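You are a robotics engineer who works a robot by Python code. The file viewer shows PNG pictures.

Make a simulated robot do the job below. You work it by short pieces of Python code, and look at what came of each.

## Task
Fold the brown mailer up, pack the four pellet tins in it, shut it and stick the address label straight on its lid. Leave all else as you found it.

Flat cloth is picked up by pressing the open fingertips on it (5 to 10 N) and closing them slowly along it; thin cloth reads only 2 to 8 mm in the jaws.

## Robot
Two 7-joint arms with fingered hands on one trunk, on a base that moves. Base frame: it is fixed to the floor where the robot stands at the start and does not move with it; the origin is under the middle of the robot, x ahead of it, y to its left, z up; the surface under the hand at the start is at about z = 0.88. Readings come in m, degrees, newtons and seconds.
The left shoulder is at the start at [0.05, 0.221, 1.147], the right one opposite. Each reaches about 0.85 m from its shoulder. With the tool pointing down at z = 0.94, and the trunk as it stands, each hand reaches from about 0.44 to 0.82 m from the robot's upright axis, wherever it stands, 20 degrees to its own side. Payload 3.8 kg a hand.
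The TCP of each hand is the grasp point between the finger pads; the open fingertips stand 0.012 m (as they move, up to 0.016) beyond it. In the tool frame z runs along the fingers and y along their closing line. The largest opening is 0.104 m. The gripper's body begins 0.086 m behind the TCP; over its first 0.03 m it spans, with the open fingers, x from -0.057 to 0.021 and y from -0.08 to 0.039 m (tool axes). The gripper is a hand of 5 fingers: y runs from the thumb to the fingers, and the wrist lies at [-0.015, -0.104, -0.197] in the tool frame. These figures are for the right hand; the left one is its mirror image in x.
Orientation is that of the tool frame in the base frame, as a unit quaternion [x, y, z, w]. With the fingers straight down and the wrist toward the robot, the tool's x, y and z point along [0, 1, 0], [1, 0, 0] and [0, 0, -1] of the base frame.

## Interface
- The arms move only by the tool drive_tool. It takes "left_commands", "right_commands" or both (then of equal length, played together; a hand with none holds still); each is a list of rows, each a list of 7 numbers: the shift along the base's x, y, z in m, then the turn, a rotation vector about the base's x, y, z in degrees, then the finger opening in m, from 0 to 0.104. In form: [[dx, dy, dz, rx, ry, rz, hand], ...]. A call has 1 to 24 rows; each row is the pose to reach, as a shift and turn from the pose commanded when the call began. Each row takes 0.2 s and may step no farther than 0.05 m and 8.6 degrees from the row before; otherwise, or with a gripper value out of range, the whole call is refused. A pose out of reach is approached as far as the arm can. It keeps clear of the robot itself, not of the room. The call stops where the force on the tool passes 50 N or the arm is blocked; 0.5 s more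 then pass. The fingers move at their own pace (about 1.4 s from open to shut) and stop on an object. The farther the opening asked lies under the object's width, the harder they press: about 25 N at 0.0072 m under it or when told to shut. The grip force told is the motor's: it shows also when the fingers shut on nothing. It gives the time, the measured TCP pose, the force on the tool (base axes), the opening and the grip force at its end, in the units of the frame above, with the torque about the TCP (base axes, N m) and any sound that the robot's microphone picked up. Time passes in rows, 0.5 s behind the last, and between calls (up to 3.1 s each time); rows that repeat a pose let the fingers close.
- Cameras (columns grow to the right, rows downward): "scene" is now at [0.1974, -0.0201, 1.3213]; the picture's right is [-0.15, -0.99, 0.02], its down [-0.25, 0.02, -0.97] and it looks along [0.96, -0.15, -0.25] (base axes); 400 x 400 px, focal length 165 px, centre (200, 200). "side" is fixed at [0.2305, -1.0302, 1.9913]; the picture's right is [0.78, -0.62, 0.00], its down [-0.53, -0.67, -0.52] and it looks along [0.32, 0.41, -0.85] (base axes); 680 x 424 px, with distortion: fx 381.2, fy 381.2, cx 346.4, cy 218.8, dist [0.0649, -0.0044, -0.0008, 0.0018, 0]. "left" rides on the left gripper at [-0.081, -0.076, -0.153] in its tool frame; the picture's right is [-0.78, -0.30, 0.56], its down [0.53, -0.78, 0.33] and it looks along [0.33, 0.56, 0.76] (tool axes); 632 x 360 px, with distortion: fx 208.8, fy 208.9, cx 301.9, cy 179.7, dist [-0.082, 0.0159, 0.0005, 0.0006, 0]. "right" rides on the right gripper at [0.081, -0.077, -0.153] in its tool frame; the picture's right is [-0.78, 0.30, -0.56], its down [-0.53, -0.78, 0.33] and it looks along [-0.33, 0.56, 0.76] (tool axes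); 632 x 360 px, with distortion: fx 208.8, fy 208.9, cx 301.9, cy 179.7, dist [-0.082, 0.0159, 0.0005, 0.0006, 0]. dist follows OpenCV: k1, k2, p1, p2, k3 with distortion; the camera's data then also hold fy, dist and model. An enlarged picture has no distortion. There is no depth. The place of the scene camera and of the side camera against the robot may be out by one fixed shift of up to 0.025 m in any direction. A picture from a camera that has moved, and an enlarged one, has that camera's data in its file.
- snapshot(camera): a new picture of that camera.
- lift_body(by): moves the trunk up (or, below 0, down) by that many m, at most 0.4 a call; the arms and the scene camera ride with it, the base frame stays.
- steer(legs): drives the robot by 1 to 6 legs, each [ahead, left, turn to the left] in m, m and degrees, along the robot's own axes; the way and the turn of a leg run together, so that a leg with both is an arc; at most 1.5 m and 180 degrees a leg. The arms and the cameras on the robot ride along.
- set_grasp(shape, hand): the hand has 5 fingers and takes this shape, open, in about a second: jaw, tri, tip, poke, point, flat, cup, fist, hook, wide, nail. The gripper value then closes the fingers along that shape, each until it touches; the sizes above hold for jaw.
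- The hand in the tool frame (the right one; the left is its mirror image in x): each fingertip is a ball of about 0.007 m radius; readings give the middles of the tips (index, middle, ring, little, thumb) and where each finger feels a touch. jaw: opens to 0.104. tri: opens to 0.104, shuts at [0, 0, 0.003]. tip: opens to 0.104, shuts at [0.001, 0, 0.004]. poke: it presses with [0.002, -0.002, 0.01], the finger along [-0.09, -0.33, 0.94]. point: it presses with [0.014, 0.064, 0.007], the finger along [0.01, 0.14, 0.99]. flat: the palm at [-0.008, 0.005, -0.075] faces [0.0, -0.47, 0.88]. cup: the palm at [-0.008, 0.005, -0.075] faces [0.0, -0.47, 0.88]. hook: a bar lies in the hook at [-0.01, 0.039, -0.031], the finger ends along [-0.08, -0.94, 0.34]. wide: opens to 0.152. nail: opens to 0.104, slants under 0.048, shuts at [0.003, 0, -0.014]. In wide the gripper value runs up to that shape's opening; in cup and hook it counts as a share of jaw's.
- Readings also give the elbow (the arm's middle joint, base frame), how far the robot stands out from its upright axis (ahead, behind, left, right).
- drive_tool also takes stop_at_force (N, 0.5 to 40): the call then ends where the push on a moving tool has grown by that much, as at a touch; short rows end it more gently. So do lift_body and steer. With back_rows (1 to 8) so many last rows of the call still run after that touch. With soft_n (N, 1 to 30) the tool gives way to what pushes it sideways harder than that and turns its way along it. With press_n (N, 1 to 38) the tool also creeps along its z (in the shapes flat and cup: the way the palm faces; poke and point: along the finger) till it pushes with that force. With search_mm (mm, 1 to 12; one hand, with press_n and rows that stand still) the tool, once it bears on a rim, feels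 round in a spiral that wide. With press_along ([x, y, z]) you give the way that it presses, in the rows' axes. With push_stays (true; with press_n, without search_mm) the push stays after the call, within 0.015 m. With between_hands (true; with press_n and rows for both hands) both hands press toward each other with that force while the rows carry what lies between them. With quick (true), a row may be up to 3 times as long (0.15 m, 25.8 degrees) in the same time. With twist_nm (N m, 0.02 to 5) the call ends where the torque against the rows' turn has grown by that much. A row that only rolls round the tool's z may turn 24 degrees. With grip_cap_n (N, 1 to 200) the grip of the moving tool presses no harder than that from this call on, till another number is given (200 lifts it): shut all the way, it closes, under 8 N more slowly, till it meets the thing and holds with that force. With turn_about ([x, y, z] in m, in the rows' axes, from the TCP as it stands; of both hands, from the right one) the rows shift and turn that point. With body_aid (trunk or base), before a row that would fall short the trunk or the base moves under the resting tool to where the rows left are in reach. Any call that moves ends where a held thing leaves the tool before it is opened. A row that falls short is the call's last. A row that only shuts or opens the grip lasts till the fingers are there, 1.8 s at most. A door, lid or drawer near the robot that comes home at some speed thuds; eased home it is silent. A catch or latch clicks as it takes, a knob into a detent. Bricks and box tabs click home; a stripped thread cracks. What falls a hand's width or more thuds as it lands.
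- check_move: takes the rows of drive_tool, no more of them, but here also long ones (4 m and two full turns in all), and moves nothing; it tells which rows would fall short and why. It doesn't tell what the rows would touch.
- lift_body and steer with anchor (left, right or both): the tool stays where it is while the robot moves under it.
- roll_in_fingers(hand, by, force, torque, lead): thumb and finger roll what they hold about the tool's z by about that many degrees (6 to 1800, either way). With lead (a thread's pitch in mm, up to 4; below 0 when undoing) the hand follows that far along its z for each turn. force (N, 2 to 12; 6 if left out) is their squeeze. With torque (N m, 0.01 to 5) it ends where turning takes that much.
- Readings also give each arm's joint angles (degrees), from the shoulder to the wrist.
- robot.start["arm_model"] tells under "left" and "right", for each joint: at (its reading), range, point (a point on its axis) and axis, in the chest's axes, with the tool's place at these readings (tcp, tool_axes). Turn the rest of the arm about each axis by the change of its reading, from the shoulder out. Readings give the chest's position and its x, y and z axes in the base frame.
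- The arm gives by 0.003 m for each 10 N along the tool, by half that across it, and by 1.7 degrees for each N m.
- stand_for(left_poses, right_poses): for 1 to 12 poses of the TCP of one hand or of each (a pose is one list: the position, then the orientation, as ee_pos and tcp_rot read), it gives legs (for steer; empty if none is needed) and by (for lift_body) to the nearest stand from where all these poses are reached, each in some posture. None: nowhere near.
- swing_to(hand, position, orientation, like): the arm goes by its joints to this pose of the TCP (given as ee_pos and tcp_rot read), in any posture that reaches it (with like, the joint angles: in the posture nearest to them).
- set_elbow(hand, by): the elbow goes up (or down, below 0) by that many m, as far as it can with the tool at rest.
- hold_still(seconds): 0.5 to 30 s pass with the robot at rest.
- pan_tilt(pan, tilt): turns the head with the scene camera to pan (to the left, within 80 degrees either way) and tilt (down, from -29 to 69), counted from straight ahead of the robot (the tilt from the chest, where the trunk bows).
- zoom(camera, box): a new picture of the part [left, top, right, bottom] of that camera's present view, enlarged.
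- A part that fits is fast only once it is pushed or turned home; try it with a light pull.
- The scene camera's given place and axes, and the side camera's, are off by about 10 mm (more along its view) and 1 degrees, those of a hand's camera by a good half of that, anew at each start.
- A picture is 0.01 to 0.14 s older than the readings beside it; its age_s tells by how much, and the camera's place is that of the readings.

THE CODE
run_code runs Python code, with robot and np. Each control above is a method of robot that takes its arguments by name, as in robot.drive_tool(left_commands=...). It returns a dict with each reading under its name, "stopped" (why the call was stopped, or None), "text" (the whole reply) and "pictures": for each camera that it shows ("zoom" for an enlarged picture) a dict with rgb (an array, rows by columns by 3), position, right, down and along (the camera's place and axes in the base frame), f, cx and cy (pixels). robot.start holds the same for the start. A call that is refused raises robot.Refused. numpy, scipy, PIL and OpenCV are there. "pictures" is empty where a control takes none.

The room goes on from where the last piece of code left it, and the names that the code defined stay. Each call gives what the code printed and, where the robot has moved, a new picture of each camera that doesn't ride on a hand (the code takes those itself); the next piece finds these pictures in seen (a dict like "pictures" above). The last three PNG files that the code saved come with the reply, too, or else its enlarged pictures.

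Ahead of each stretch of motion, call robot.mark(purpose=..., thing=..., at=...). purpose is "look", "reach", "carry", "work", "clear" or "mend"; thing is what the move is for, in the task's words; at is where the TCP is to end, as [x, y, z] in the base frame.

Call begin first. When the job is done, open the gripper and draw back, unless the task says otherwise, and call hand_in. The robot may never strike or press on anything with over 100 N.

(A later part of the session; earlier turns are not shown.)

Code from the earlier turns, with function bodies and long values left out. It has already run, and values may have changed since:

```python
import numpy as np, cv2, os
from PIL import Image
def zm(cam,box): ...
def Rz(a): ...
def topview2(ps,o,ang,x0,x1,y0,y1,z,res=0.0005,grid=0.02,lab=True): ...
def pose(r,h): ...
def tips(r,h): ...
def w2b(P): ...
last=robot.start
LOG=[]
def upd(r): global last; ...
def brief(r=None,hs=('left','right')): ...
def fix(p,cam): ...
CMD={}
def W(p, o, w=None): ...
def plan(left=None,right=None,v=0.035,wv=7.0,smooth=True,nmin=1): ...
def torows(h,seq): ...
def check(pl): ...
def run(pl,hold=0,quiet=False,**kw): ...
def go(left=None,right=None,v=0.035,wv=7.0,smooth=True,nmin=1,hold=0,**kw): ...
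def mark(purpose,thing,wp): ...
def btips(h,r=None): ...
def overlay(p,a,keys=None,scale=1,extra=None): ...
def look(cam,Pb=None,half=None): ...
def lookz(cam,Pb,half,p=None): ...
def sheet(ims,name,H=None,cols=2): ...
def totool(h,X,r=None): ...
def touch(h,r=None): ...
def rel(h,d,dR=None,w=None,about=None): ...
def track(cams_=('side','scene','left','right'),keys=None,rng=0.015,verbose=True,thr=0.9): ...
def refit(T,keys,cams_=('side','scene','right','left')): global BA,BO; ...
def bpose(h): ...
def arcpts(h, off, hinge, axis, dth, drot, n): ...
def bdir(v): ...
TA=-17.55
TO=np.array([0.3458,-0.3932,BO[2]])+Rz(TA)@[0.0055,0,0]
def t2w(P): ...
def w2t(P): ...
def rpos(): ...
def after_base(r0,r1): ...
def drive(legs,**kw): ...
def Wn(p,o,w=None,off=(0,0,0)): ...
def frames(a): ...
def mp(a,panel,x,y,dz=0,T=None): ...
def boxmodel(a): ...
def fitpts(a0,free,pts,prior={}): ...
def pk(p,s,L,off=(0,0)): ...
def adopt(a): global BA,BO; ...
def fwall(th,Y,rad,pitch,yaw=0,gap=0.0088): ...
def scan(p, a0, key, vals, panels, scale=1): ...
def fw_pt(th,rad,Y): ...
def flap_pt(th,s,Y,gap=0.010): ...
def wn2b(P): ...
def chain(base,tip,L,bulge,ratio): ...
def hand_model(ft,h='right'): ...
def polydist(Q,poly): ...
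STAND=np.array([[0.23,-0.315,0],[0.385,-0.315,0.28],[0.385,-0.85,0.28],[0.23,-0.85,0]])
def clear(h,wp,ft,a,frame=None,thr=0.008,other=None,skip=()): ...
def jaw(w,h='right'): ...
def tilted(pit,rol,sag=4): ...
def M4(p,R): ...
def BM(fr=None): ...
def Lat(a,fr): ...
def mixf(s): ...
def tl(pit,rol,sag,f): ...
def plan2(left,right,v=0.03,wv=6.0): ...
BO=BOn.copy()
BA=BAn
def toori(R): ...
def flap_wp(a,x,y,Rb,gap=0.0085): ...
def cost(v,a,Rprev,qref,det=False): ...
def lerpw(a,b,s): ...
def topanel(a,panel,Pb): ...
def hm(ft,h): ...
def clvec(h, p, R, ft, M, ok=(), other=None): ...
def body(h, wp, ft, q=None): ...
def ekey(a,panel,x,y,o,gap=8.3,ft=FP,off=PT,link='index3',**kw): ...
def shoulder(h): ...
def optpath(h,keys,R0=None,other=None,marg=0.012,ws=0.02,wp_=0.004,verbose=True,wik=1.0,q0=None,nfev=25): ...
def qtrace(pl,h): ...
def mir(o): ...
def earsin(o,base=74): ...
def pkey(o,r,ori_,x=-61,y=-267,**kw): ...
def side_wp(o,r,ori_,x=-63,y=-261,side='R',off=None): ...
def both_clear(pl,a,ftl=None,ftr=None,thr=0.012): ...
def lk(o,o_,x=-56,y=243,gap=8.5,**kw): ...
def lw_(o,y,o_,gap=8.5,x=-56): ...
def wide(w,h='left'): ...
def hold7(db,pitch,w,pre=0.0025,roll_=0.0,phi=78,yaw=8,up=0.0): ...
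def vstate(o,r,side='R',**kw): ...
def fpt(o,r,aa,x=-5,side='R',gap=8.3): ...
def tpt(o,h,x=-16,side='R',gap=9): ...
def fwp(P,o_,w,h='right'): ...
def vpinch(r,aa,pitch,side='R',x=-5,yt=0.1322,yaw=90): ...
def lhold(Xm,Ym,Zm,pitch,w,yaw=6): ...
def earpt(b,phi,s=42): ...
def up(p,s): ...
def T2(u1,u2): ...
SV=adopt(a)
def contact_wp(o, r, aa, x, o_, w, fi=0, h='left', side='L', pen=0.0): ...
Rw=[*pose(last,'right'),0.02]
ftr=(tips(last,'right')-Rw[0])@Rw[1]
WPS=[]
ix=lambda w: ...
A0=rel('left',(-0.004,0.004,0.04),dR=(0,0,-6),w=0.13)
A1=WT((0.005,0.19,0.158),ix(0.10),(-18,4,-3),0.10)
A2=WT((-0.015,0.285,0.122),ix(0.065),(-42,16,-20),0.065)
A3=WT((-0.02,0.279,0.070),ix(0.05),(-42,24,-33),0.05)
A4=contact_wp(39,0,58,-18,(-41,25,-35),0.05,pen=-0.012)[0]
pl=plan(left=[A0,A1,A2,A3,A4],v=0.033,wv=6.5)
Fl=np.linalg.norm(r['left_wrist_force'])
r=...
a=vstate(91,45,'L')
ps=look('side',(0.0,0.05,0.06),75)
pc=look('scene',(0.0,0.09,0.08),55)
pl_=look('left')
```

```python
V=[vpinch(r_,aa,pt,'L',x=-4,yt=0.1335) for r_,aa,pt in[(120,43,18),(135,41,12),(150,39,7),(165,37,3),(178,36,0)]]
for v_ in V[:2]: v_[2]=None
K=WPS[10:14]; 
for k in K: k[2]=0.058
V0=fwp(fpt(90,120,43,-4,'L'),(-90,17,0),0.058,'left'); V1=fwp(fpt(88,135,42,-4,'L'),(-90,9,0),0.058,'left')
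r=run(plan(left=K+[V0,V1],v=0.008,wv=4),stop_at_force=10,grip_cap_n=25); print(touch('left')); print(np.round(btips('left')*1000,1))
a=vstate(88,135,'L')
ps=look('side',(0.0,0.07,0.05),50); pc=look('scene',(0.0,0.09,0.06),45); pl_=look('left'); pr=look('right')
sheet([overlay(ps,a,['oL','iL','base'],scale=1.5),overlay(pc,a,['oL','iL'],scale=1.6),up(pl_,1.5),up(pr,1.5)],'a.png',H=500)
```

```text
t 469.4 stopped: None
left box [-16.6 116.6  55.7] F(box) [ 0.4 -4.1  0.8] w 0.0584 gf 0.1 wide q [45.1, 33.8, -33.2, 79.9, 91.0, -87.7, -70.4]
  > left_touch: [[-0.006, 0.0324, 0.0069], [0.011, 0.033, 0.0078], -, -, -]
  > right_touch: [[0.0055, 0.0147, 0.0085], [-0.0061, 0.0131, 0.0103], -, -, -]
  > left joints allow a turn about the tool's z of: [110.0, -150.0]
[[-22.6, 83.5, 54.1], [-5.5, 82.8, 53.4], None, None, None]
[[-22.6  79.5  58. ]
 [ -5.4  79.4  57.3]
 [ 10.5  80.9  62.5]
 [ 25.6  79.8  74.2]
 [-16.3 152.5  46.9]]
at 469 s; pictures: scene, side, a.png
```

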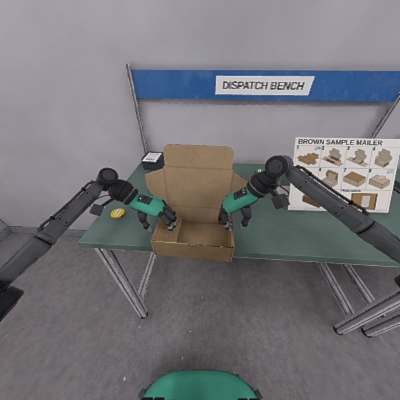

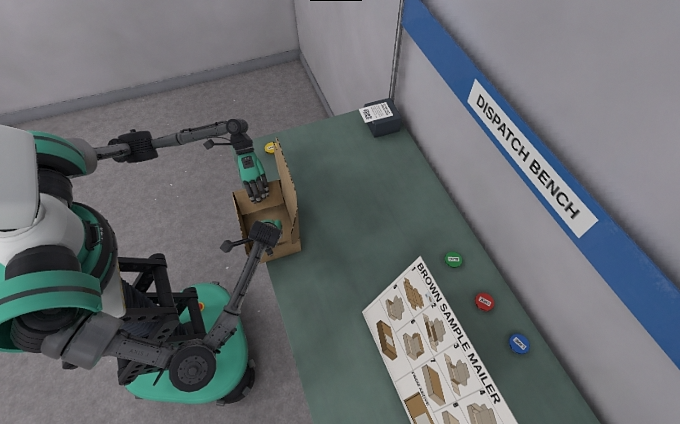

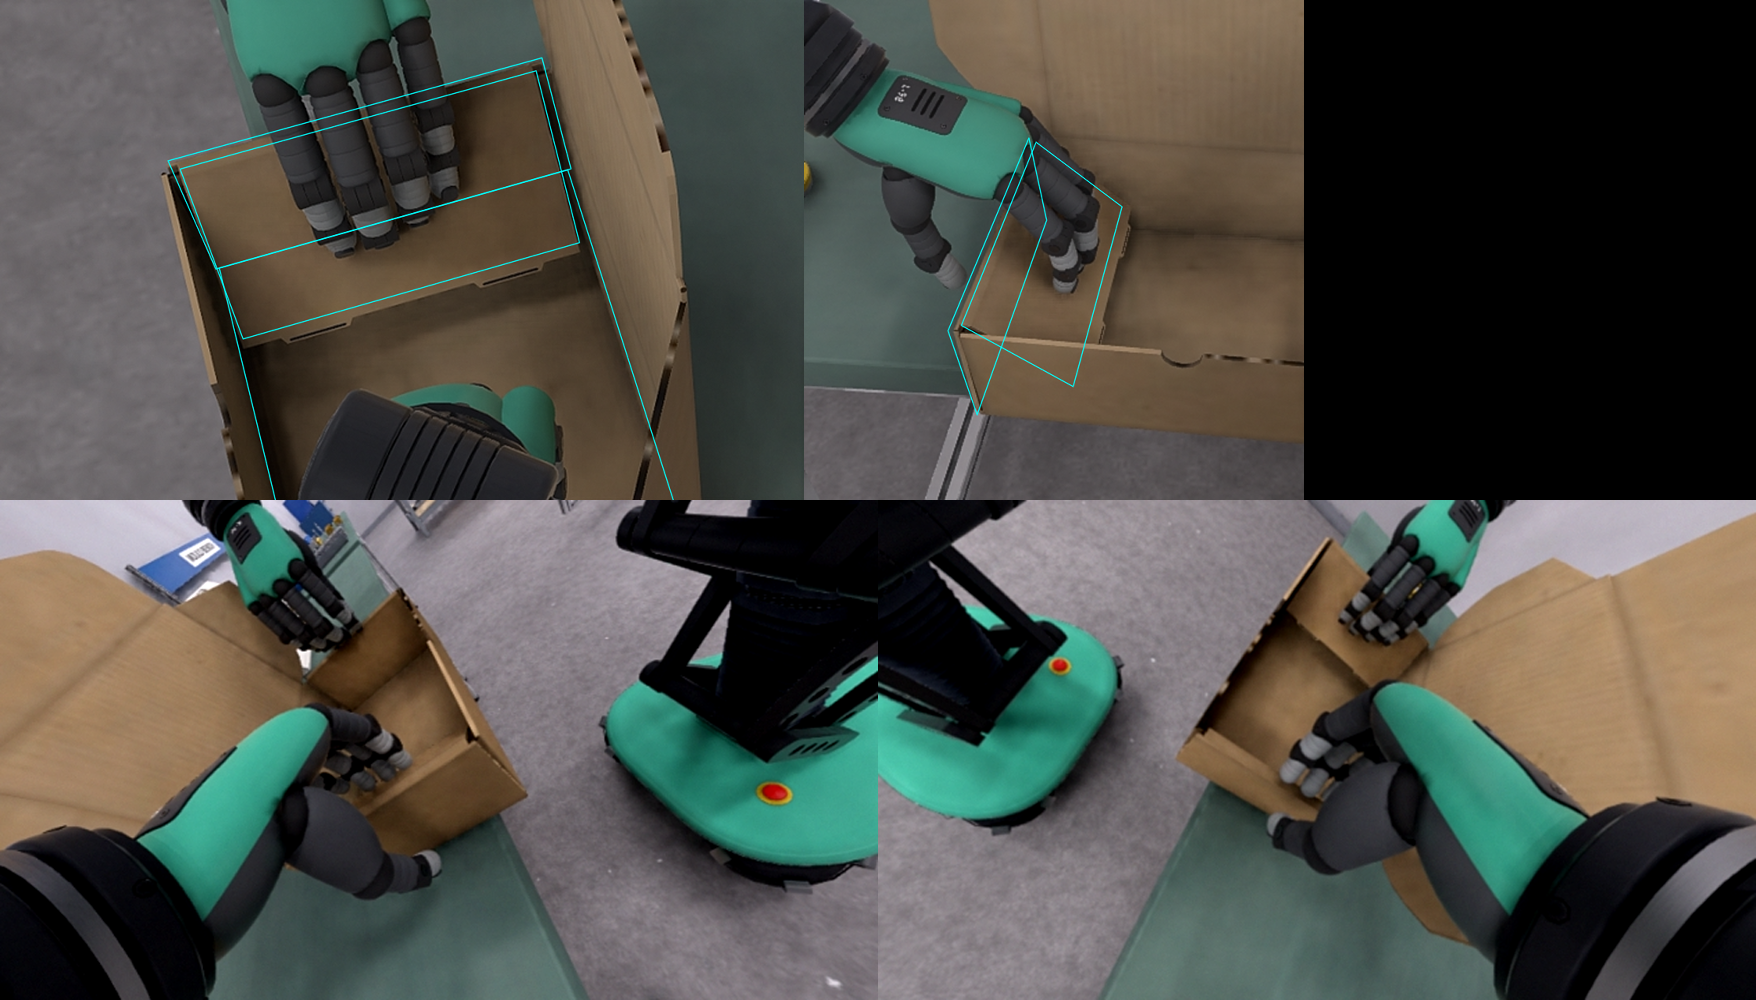

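```python
C1=W((-0.016,0.121,0.0515),(-90,5,0),0.036); C2=W((-0.0155,0.121,0.049),(-90,1,0),0.014); C3=W((-0.0155,0.120,0.049),(-90,0,0),0.0)
mark('work','press the left inner wall of the mailer out against the ears',C3)
r=run(plan(left=[C1,C2,C3],v=0.004,wv=2,nmin=7),hold=7); print(touch('left')); print(np.round(btips('left')*1000,1)); brief(hs=('right',))
a=vstate(90,180,'L')
ps=look('side',(0.0,0.09,0.04),40); pc=look('scene',(0.0,0.09,0.06),45); pl_=look('left',(-0.04,0.12,0.06),110); pr=look('right',(0,0.115,0.02),50)
sheet([overlay(ps,a,['oL','iL','base'],scale=1.5),overlay(pc,a,['oL','iL'],scale=1.6),up(pl_,1.5),up(pr,1.5)],'a.png',H=500)
```

```text
t 472.8 stopped: None
left box [-17.1 118.9  47.8] F(box) [ 0.5 -3.1  1.3] w 0.0269 gf 11.0 wide q [47.6, 33.7, -37.6, 82.4, 84.0, -88.5, -65.7]
  > left_mean force: [-0.72, -3.2, 0.38]
  > left_touch: [[-0.0059, 0.0159, 0.0048], [0.0117, 0.0166, 0.0055], -, -, [-0.0001, -0.0061, 0.0013]]
  > right_mean force: [-0.81, 0.58, 25.6]
  > right_touch: [[0.0056, 0.0145, 0.0105], [-0.0063, 0.0122, 0.0103], -, -, -]
  > left joints allow a turn about the tool's z of: [120.0, -170.0]
[[-23.0, 103.0, 43.2], [-5.4, 102.3, 42.4], None, None, [-17.2, 125.0, 46.5]]
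[[-22.4  98.   43.7]
 [ -6.2  97.9  44.3]
 [ 10.1  90.4  48.3]
 [ 25.9 100.6  60.4]
 [-17.  130.7  46.3]]
t 472.8 stopped: None
right box [ -11.8 -130.9   92.8] F(box) [-0.6  0.6 26.7] w 0.0205 gf 0.0 jaw q [55.4, 37.8, -48.3, 96.8, 79.5, -84.3, -39.2]
  > left_mean force: [-0.72, -3.2, 0.38]
  > left_touch: [[-0.0059, 0.0159, 0.0048], [0.0117, 0.0166, 0.0055], -, -, [-0.0001, -0.0061, 0.0013]]
  > right_mean force: [-0.81, 0.58, 25.6]
  > right_touch: [[0.0056, 0.0145, 0.0105], [-0.0063, 0.0122, 0.0103], -, -, -]
  > left joints allow a turn about the tool's z of: [120.0, -170.0]
at 473 s; pictures: scene, side, a.png
```

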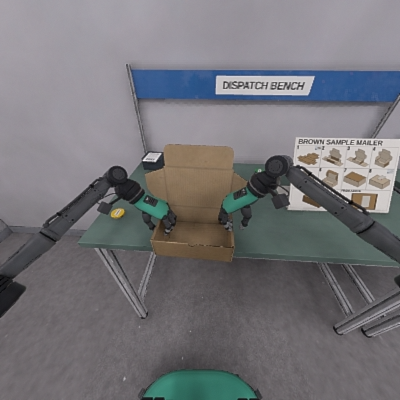

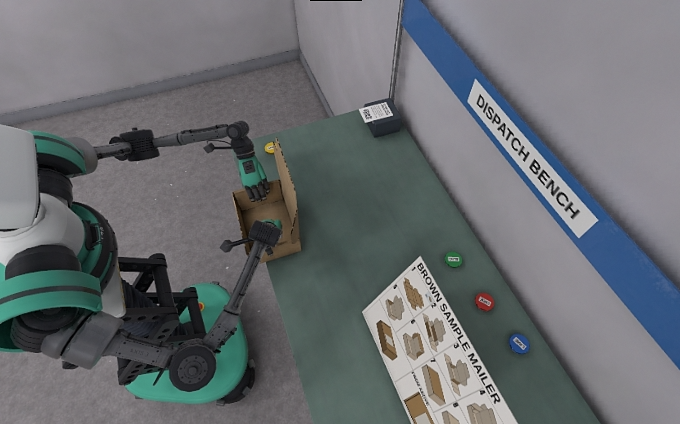

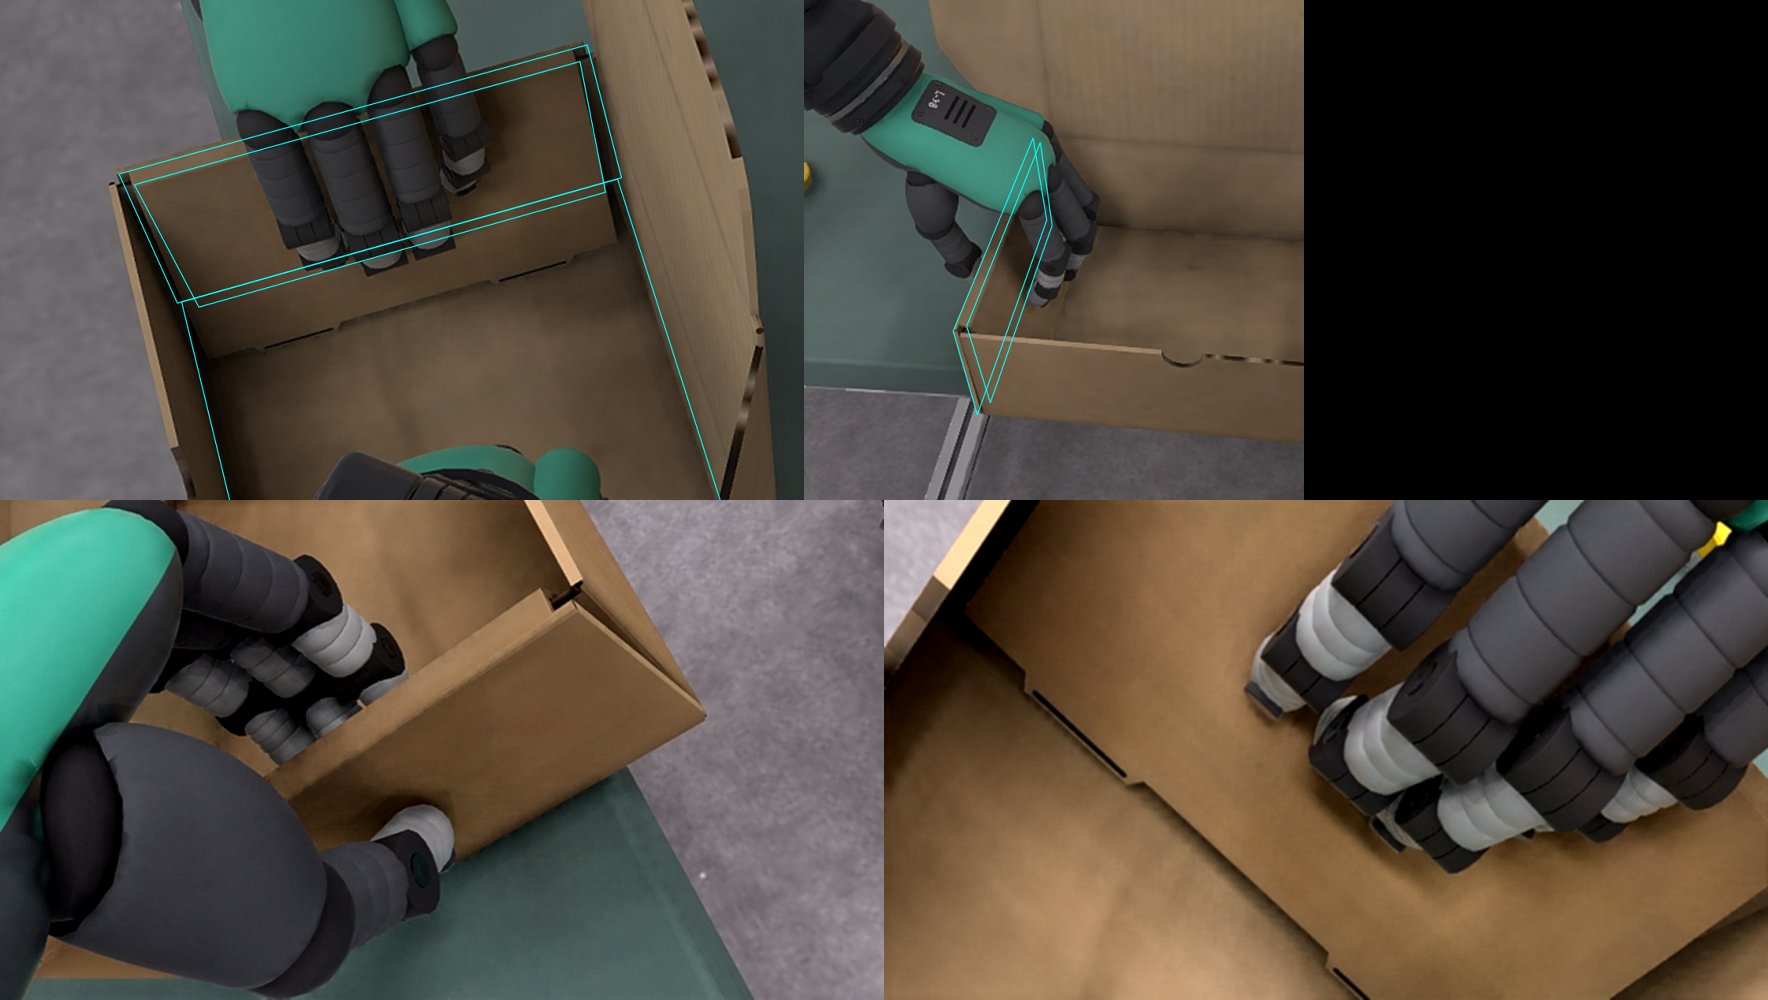

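```python
r=upd(robot.hold_still(seconds=1.0)); brief(hs=('left',)); print(touch('left')); print(np.round(btips('left')*1000,1))
pl_=look('left',(-0.07,0.12,0.07),45); pr=look('right',(0,0.115,0.02),50); ps=look('side',(0.07,0.12,0.07),14);ps2=look('side',(-0.07,0.12,0.07),14)
sheet([up(pl_,1.5),up(pr,1.5),up(ps,1.5),up(ps2,1.5)],'a.png',H=500)
```

```text
t 473.8 stopped: None
left box [-17.1 119.2  48. ] F(box) [ 0.8 -1.7  0.2] w 0.0225 gf 17.9 wide q [47.5, 33.7, -37.5, 82.4, 84.1, -88.5, -65.8]
  > left_mean force: [-0.51, -2.91, 0.04]
  > left_touch: [[-0.0063, 0.0152, 0.0051], [0.0108, 0.015, 0.005], -, -, [-0.001, -0.0056, 0.0007]]
  > right_mean force: [-0.99, 1.08, 26.3]
  > right_touch: [[0.0054, 0.0133, 0.0102], [-0.0069, 0.0129, 0.0102], -, -, -]
[[-23.4, 103.9, 43.1], [-6.3, 104.1, 43.2], None, None, [-18.1, 124.8, 47.3]]
[[-22.8  98.7  43.6]
 [ -5.6  99.1  44.4]
 [ 10.3  97.9  48.4]
 [ 26.  103.2  60.6]
 [-18.3 130.1  46.2]]
at 474 s; pictures: scene, side, a.png
```

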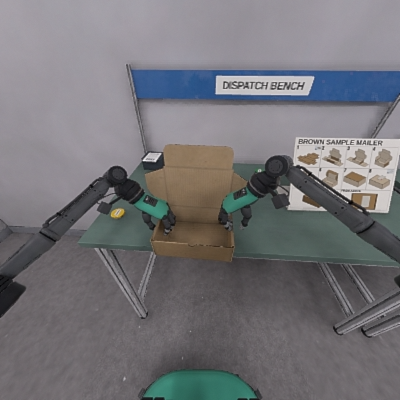

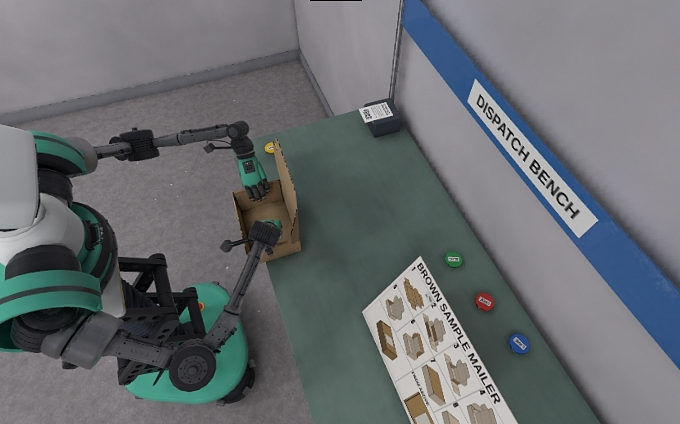

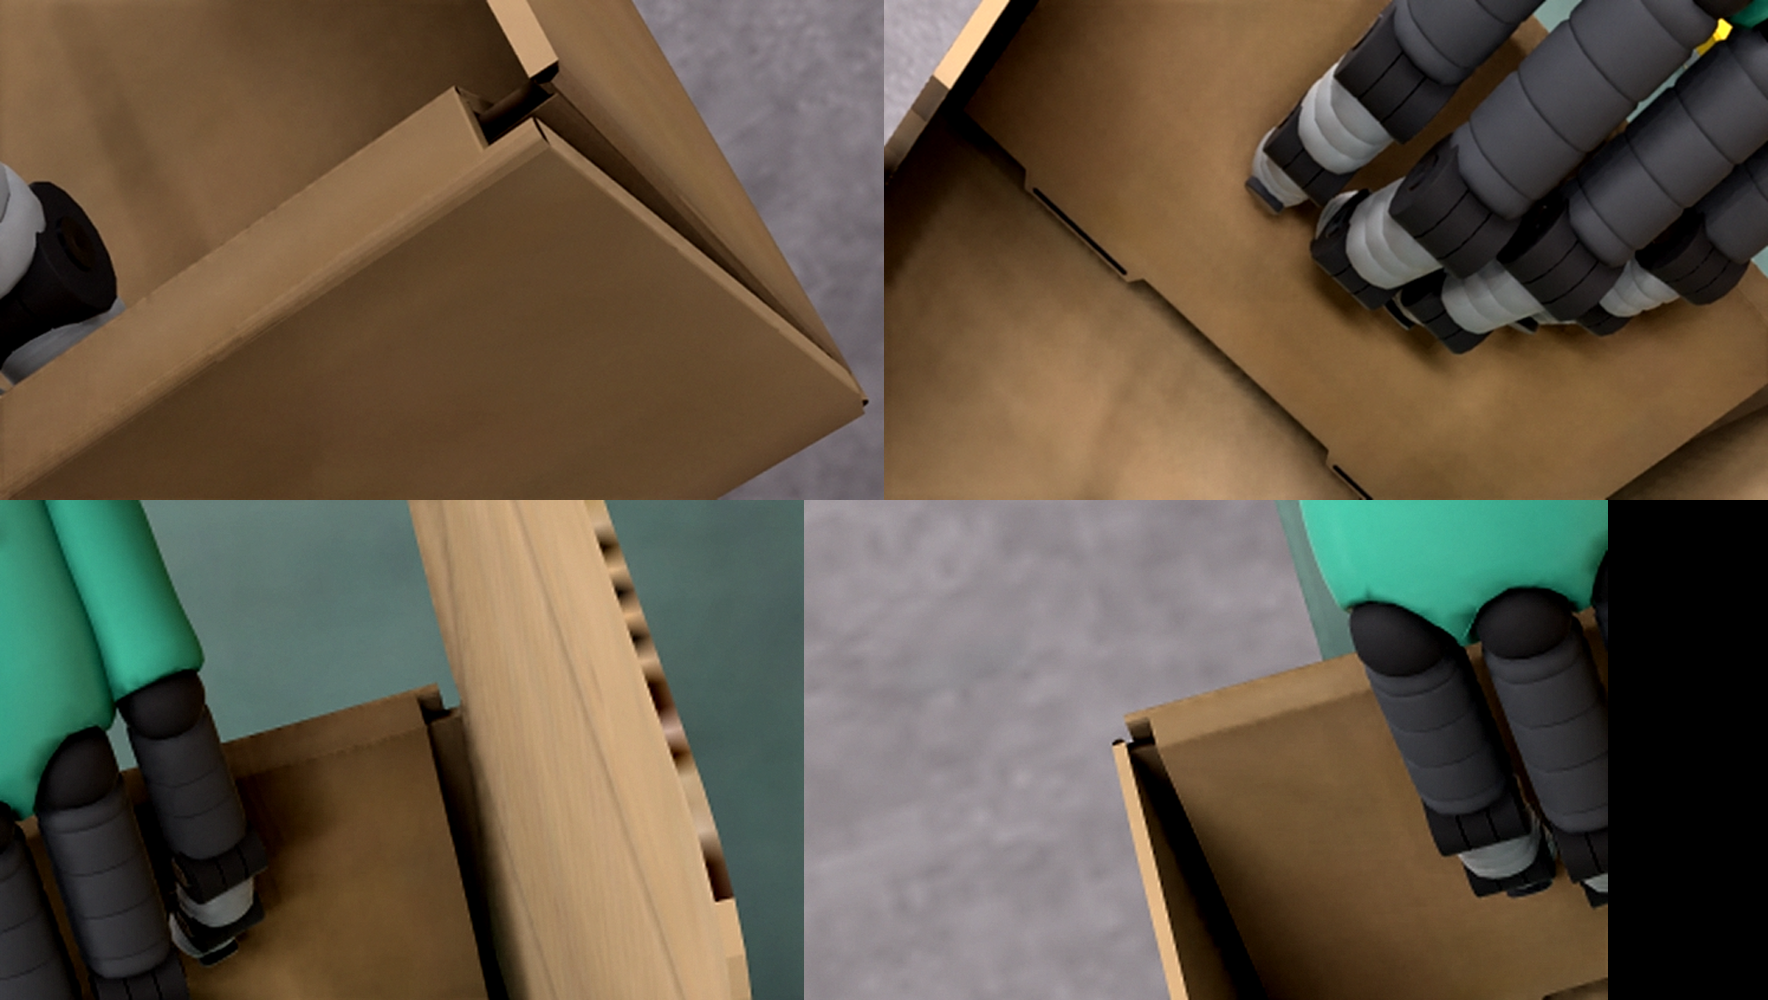

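```python
def enh(p,s=1.3):
    im=p['rgb'].astype(float);lo,hi=np.percentile(im,[0.5,99.5]);return cv2.resize(np.clip((im-lo)/(hi-lo),0,1)**0.8*255,None,fx=s,fy=s,interpolation=cv2.INTER_CUBIC).clip(0,255).astype(np.uint8)
z1=look('right',(-0.04,0.091,0.004),18); z2=look('right',(0.04,0.091,0.004),18); z3=look('side',(-0.04,0.091,0.004),13); z4=look('left',(-0.074,0.119,0.078),20)
sheet([enh(z1),enh(z2),enh(z3),enh(z4)],'a.png',H=470)
z5=look('scene',(-0.074,0.119,0.07),10); z6=look('right',(-0.074,0.119,0.078),22); z7=look('right',(0.074,0.119,0.078),22)
sheet([enh(z5),enh(z6),enh(z7)],'b.png',H=470)
```

```text
at 474 s; pictures: a.png, b.png
```

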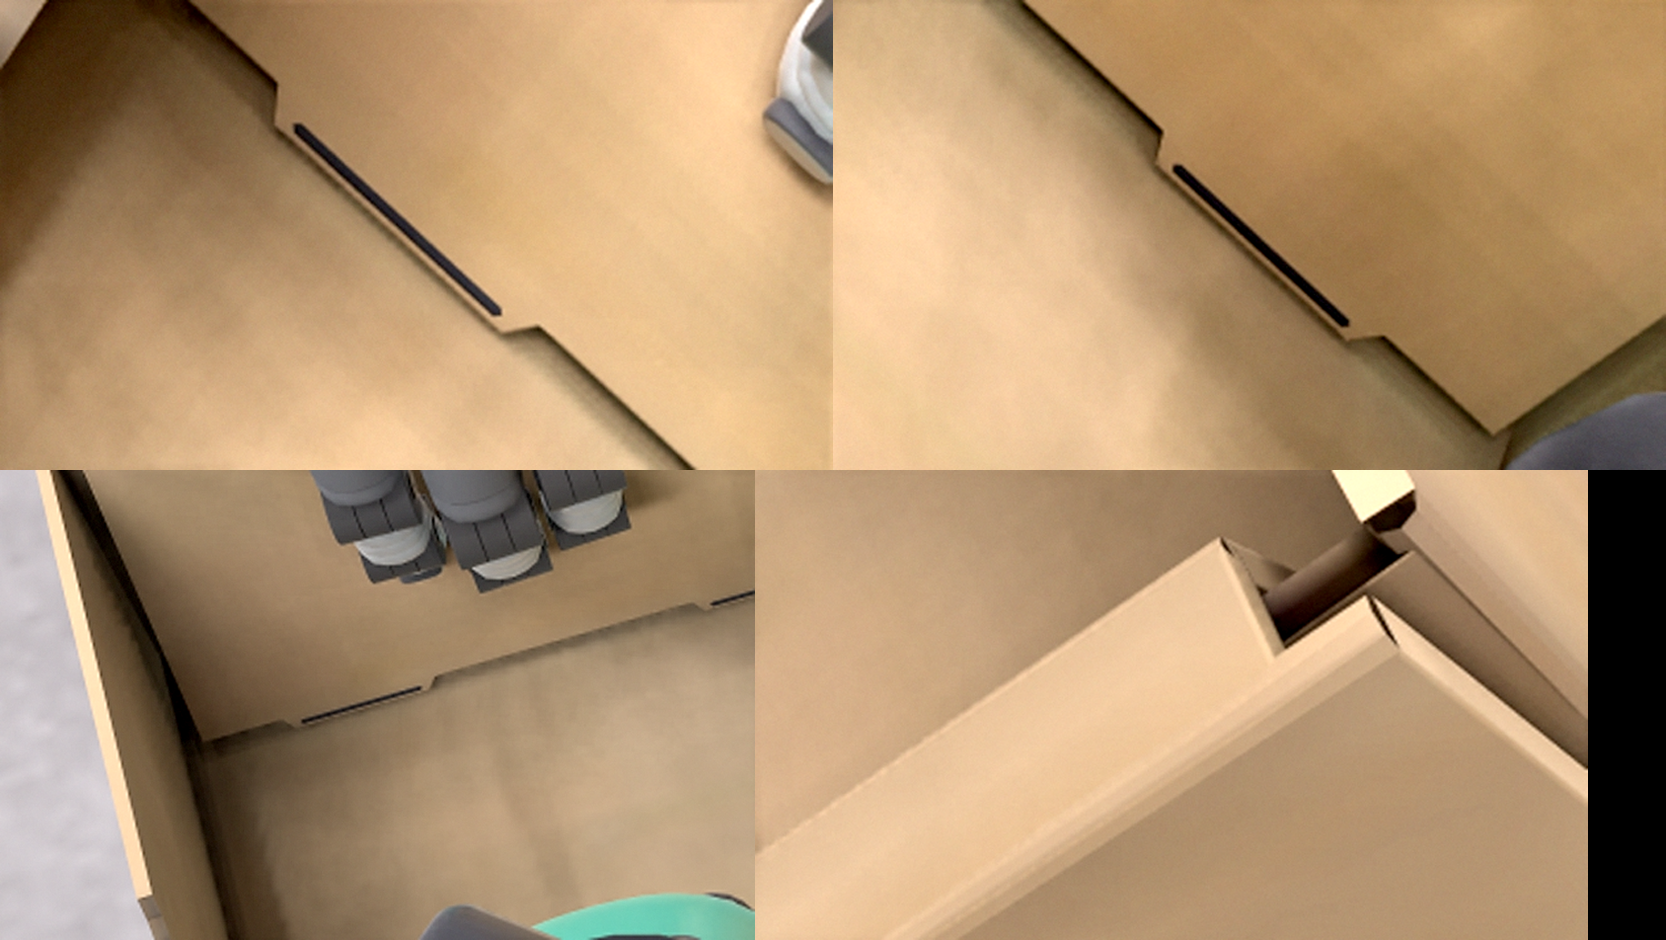

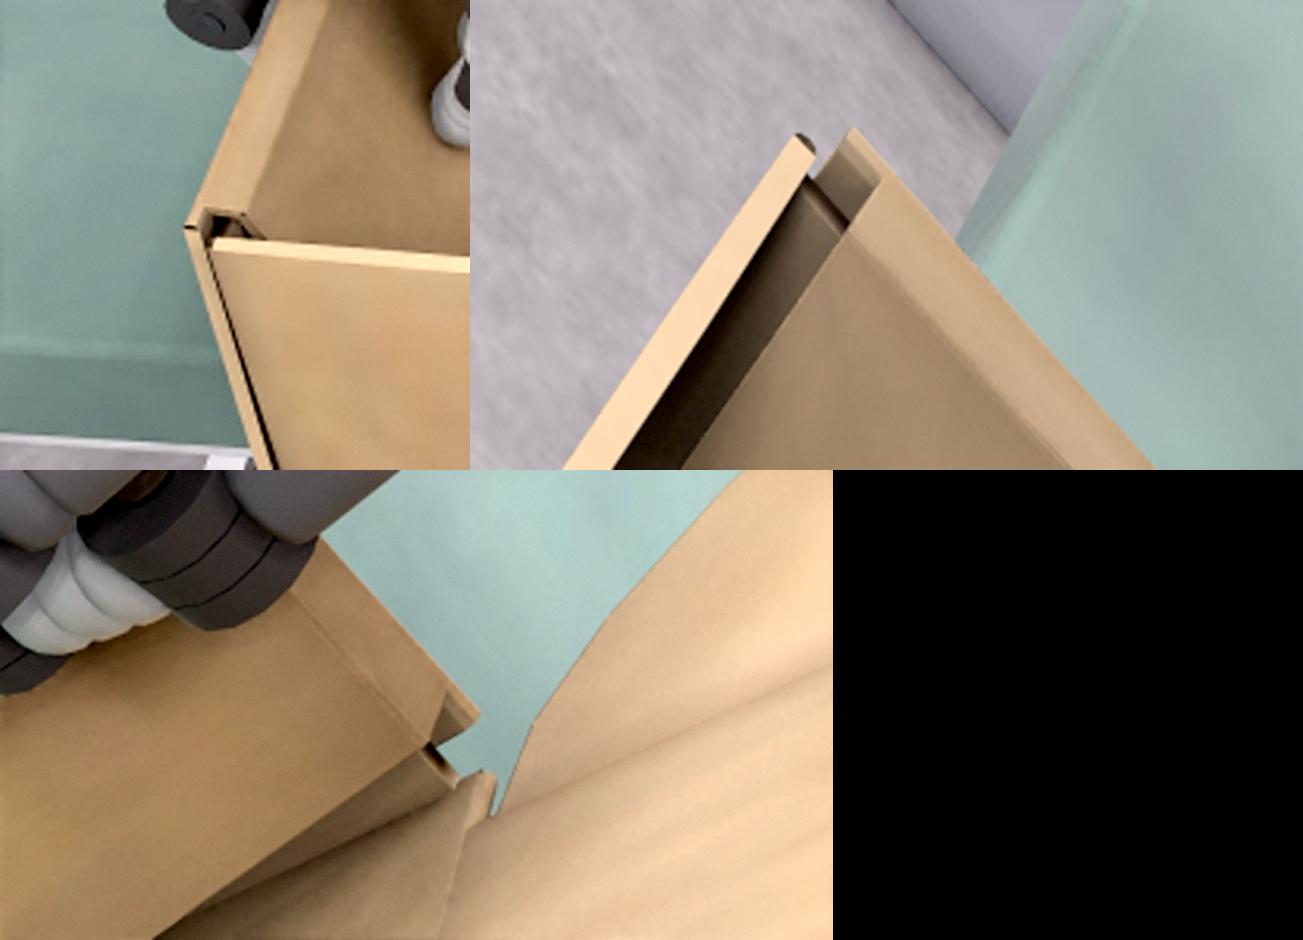

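```python
C4=W((-0.0155,0.120,0.0485),(-90,11,0),0.0)
r=run(plan(left=[C4],wv=2),hold=4); print(touch('left')); print(np.round(btips('left')*1000,1)); brief(hs=('right',))
pl_=look('left',(-0.074,0.119,0.078),30); pr=look('right',(0,0.115,0.02),50); ps=look('side',(0.0,0.1,0.03),35); z5=look('scene',(-0.074,0.119,0.07),10)
sheet([enh(pl_),enh(pr),enh(ps),enh(z5)],'a.png',H=470)
```

```text
t 476.3 stopped: None
left box [-16.6 121.5  45.9] F(box) [-1.2  4.3 -0.4] w 0.0136 gf 24.9 wide q [44.0, 33.6, -32.2, 78.3, 92.0, -87.6, -72.9]
  > left_mean force: [0.87, 4.99, 0.1]
  > left_touch: [[-0.0068, 0.0077, 0.0024], [0.0114, 0.0064, 0.0013], [0.027, 0.008, -0.001], [0.0427, 0.01, -0.0129], [-0.0006, -0.0015, 0.0007]]
  > right_mean force: [-1.09, -0.75, 26.15]
  > right_touch: [-, [-0.0068, 0.0125, 0.0096], -, -, -]
  > left joints allow a turn about the tool's z of: [110.0, -150.0]
[[-23.5, 113.6, 45.0], [-5.3, 115.0, 45.9], [10.3, 113.7, 48.5], [26.0, 114.0, 60.7], [-17.2, 122.9, 45.0]]
[[-22.  109.6  45.8]
 [ -5.6 109.9  46.1]
 [ 10.9 108.7  50.3]
 [ 25.4 110.1  61. ]
 [-18.  128.6  45.3]]
t 476.3 stopped: None
right box [ -11.8 -130.9   92.8] F(box) [-0.7 -1.3 27.1] w 0.0217 gf 0.0 jaw q [55.4, 37.9, -48.3, 96.8, 79.5, -84.3, -39.2]
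  > left_mean force: [0.87, 4.99, 0.1]
  > left_touch: [[-0.0068, 0.0077, 0.0024], [0.0114, 0.0064, 0.0013], [0.027, 0.008, -0.001], [0.0427, 0.01, -0.0129], [-0.0006, -0.0015, 0.0007]]
  > right_mean force: [-1.09, -0.75, 26.15]
  > right_touch: [-, [-0.0068, 0.0125, 0.0096], -, -, -]
  > left joints allow a turn about the tool's z of: [110.0, -150.0]
at 476 s; pictures: scene, side, a.png
```

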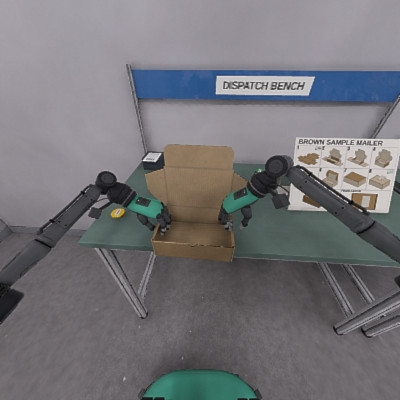

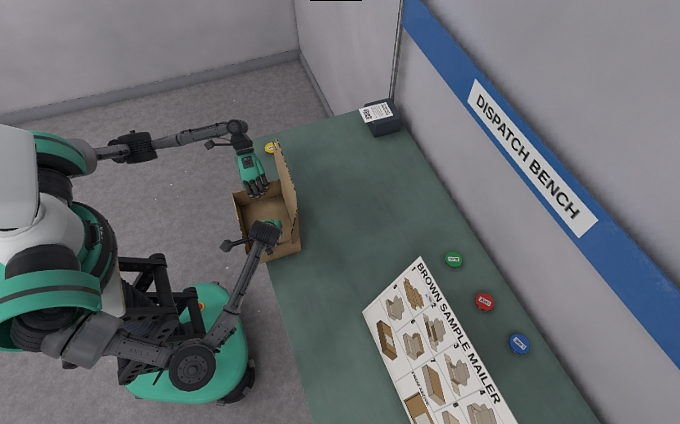

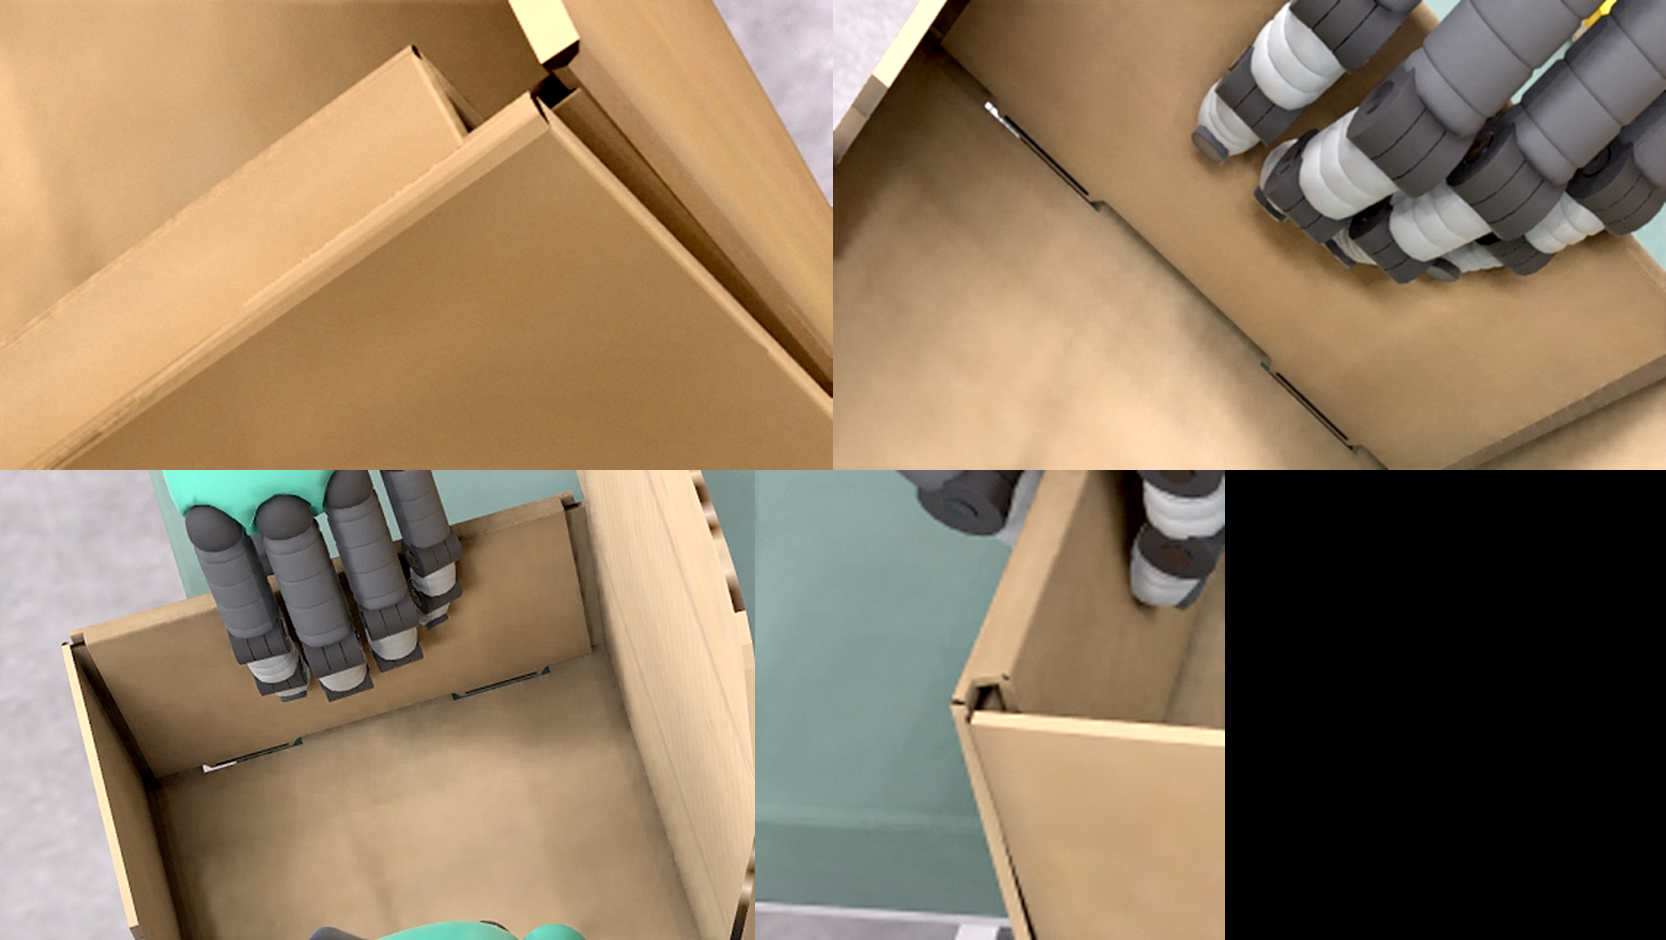

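```python
C5=W((-0.0155,0.121,0.040),(-90,-9,0),0.0)
mark('work','press the left inner wall of the mailer down into its slots',C5)
r=run(plan(left=[C5],wv=3),hold=1); print(touch('left')); print(np.round(btips('left')*1000,1)); brief(hs=('right',))
z1=look('right',(-0.04,0.115,0.002),16); z2=look('right',(0.04,0.115,0.002),16); z5=look('scene',(-0.074,0.119,0.07),10); ps=look('side',(0.0,0.1,0.03),35)
sheet([enh(z1),enh(z2),enh(ps),enh(z5)],'a.png',H=470)
```

```text
resync left [-0.3 -0.1  6.6] 0.9
t 478.4 stopped: None
left box [-15.8 120.9  46.6] F(box) [-2.3  2.   9.9] w 0.0126 gf 25.0 wide q [50.3, 33.0, -41.6, 84.4, 77.3, -90.4, -61.6]
  > left_touch: [[-0.0056, 0.0077, 0.0026], [0.0103, 0.0072, 0.0032], [0.028, 0.0055, -0.0008], -, [-0.0017, -0.0021, 0.0005]]
  > right_touch: [[0.0056, 0.0155, 0.01], [-0.0068, 0.0145, 0.0101], -, -, -]
  > left joints allow a turn about the tool's z of: [120.0, -170.0]
  > heard: click, click
[[-21.4, 113.7, 42.9], [-5.5, 114.2, 42.6], [12.2, 115.2, 47.0], None, [-17.5, 123.1, 46.4]]
[[-21.6 110.3  42.1]
 [ -5.7 109.4  43.3]
 [ 12.  108.4  46.1]
 [ 26.3 107.5  58.1]
 [-16.4 127.4  46.8]]
t 478.4 stopped: None
right box [ -13.  -129.9   92.9] F(box) [ 0.3 -0.6 24.7] w 0.021 gf 0.0 jaw q [55.4, 37.9, -48.3, 96.7, 79.4, -84.2, -39.2]
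  > left_touch: [[-0.0056, 0.0077, 0.0026], [0.0103, 0.0072, 0.0032], [0.028, 0.0055, -0.0008], -, [-0.0017, -0.0021, 0.0005]]
  > right_touch: [[0.0056, 0.0155, 0.01], [-0.0068, 0.0145, 0.0101], -, -, -]
  > left joints allow a turn about the tool's z of: [120.0, -170.0]
  > heard: click, click
at 478 s; pictures: scene, side, a.png
```

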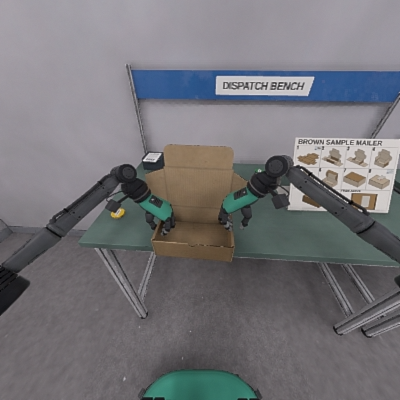

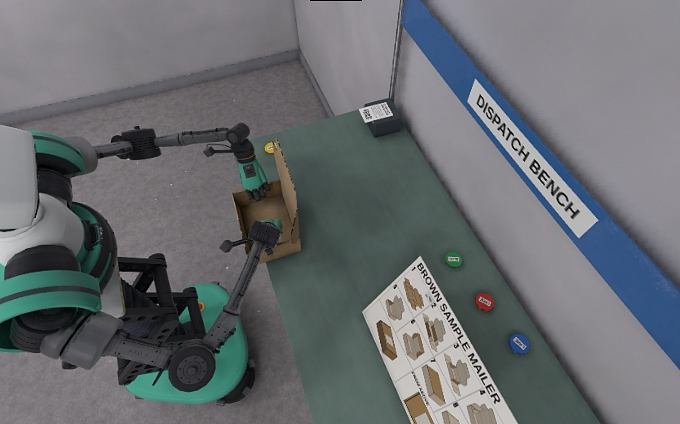

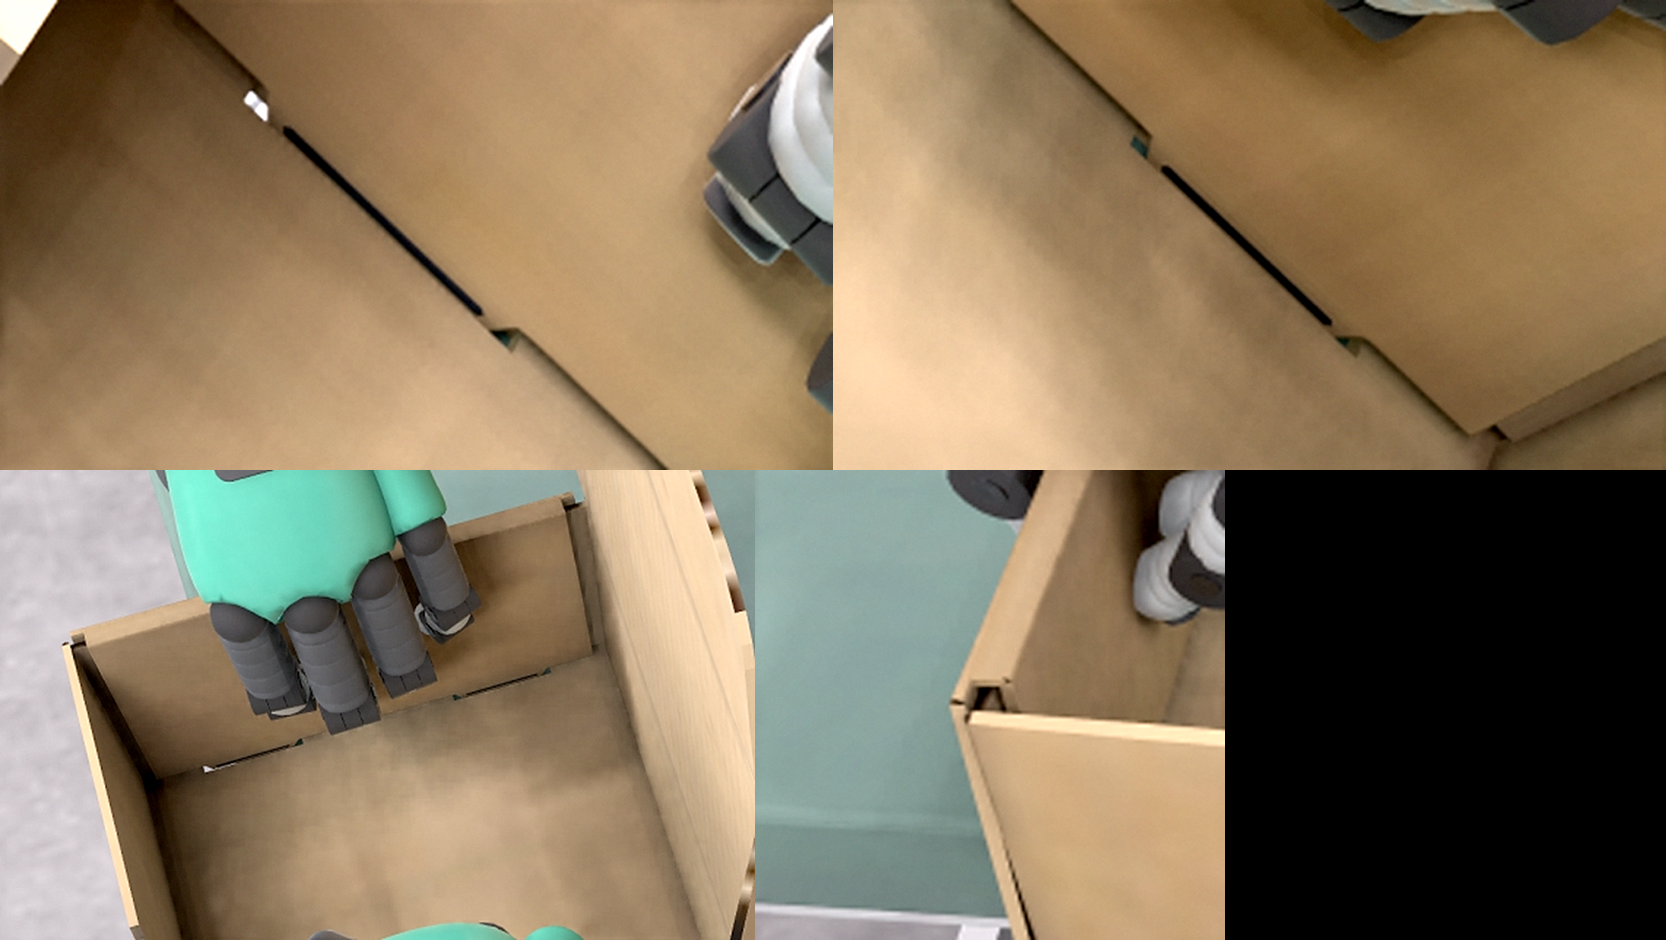

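```python
CMD['left']=[C5[0],C5[1],0.0]
print('TO',TO,'TA',TA,'box in table',w2t(BO),BA-TA); x,y,h=last['robot x, y, heading']; print('robot in table',w2t(np.array([x,y,0.88])),h-TA)
for k in ('stands out','trunk travel left (down, up)','chest position','chest axes','head pan, tilt'): print(k,last[k])
print(STAND); print([k for k in robot.start.keys()])
ps=look('side'); z=fix(zm('side',[340,200,620,424]),'side'); pc=look('scene'); z2=fix(zm('scene',[60,160,400,400]),'scene')
Image.fromarray(up(z,2)).save('a.png'); Image.fromarray(up(z2,3)).save('b.png'); print(z['rgb'].shape,z2['rgb'].shape)
Image.fromarray(topview2([ps],TO,TA,-0.6,0.8,-1.0,0.6,0.8793,res=0.0012,grid=0.1)).save('c.png')
```

```text
TO [ 0.351  -0.3949  0.8793] TA -17.55 box in table [0.0449 0.0761 0.    ] -1.9032117988087727
robot in table [-0.4515  0.0214  0.0007] 3.5500000000000007
stands out [0.566, 0.333, 0.444, 0.463]
trunk travel left (down, up) [-0.306, 0.15]
chest position [-0.0882, -0.2335, 1.2349]
chest axes [[0.9689, -0.2407, -0.0578], [0.2411, 0.9705, -0.0004], [0.0562, -0.0136, 0.9983]]
head pan, tilt [-0.1, 35.9]
[[ 0.23  -0.315  0.   ]
 [ 0.385 -0.315  0.28 ]
 [ 0.385 -0.85   0.28 ]
 [ 0.23  -0.85   0.   ]]
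['stopped', 'text', 't', 'left_ee_pos', 'left_tcp_rot', 'left_wrist_force', 'left_torque', 'left_gripper_width', 'left_gripper_force', 'left_shape', 'left_fingertips', 'left_joint angles', 'left_elbow', 'right_ee_pos', 'right_tcp_rot', 'right_wrist_force', 'right_torque', 'right_gripper_width', 'right_gripper_force', 'right_shape', 'right_fingertips', 'right_joint angles', 'right_elbow', 'trunk travel left (down, up)', 'robot x, y, heading', 'stands out', 'chest position', 'chest axes', 'head pan, tilt', 'pictures', 'arm_model']
(423, 680, 3) (400, 400, 3)
at 478 s; pictures: a.png, b.png, c.png
```

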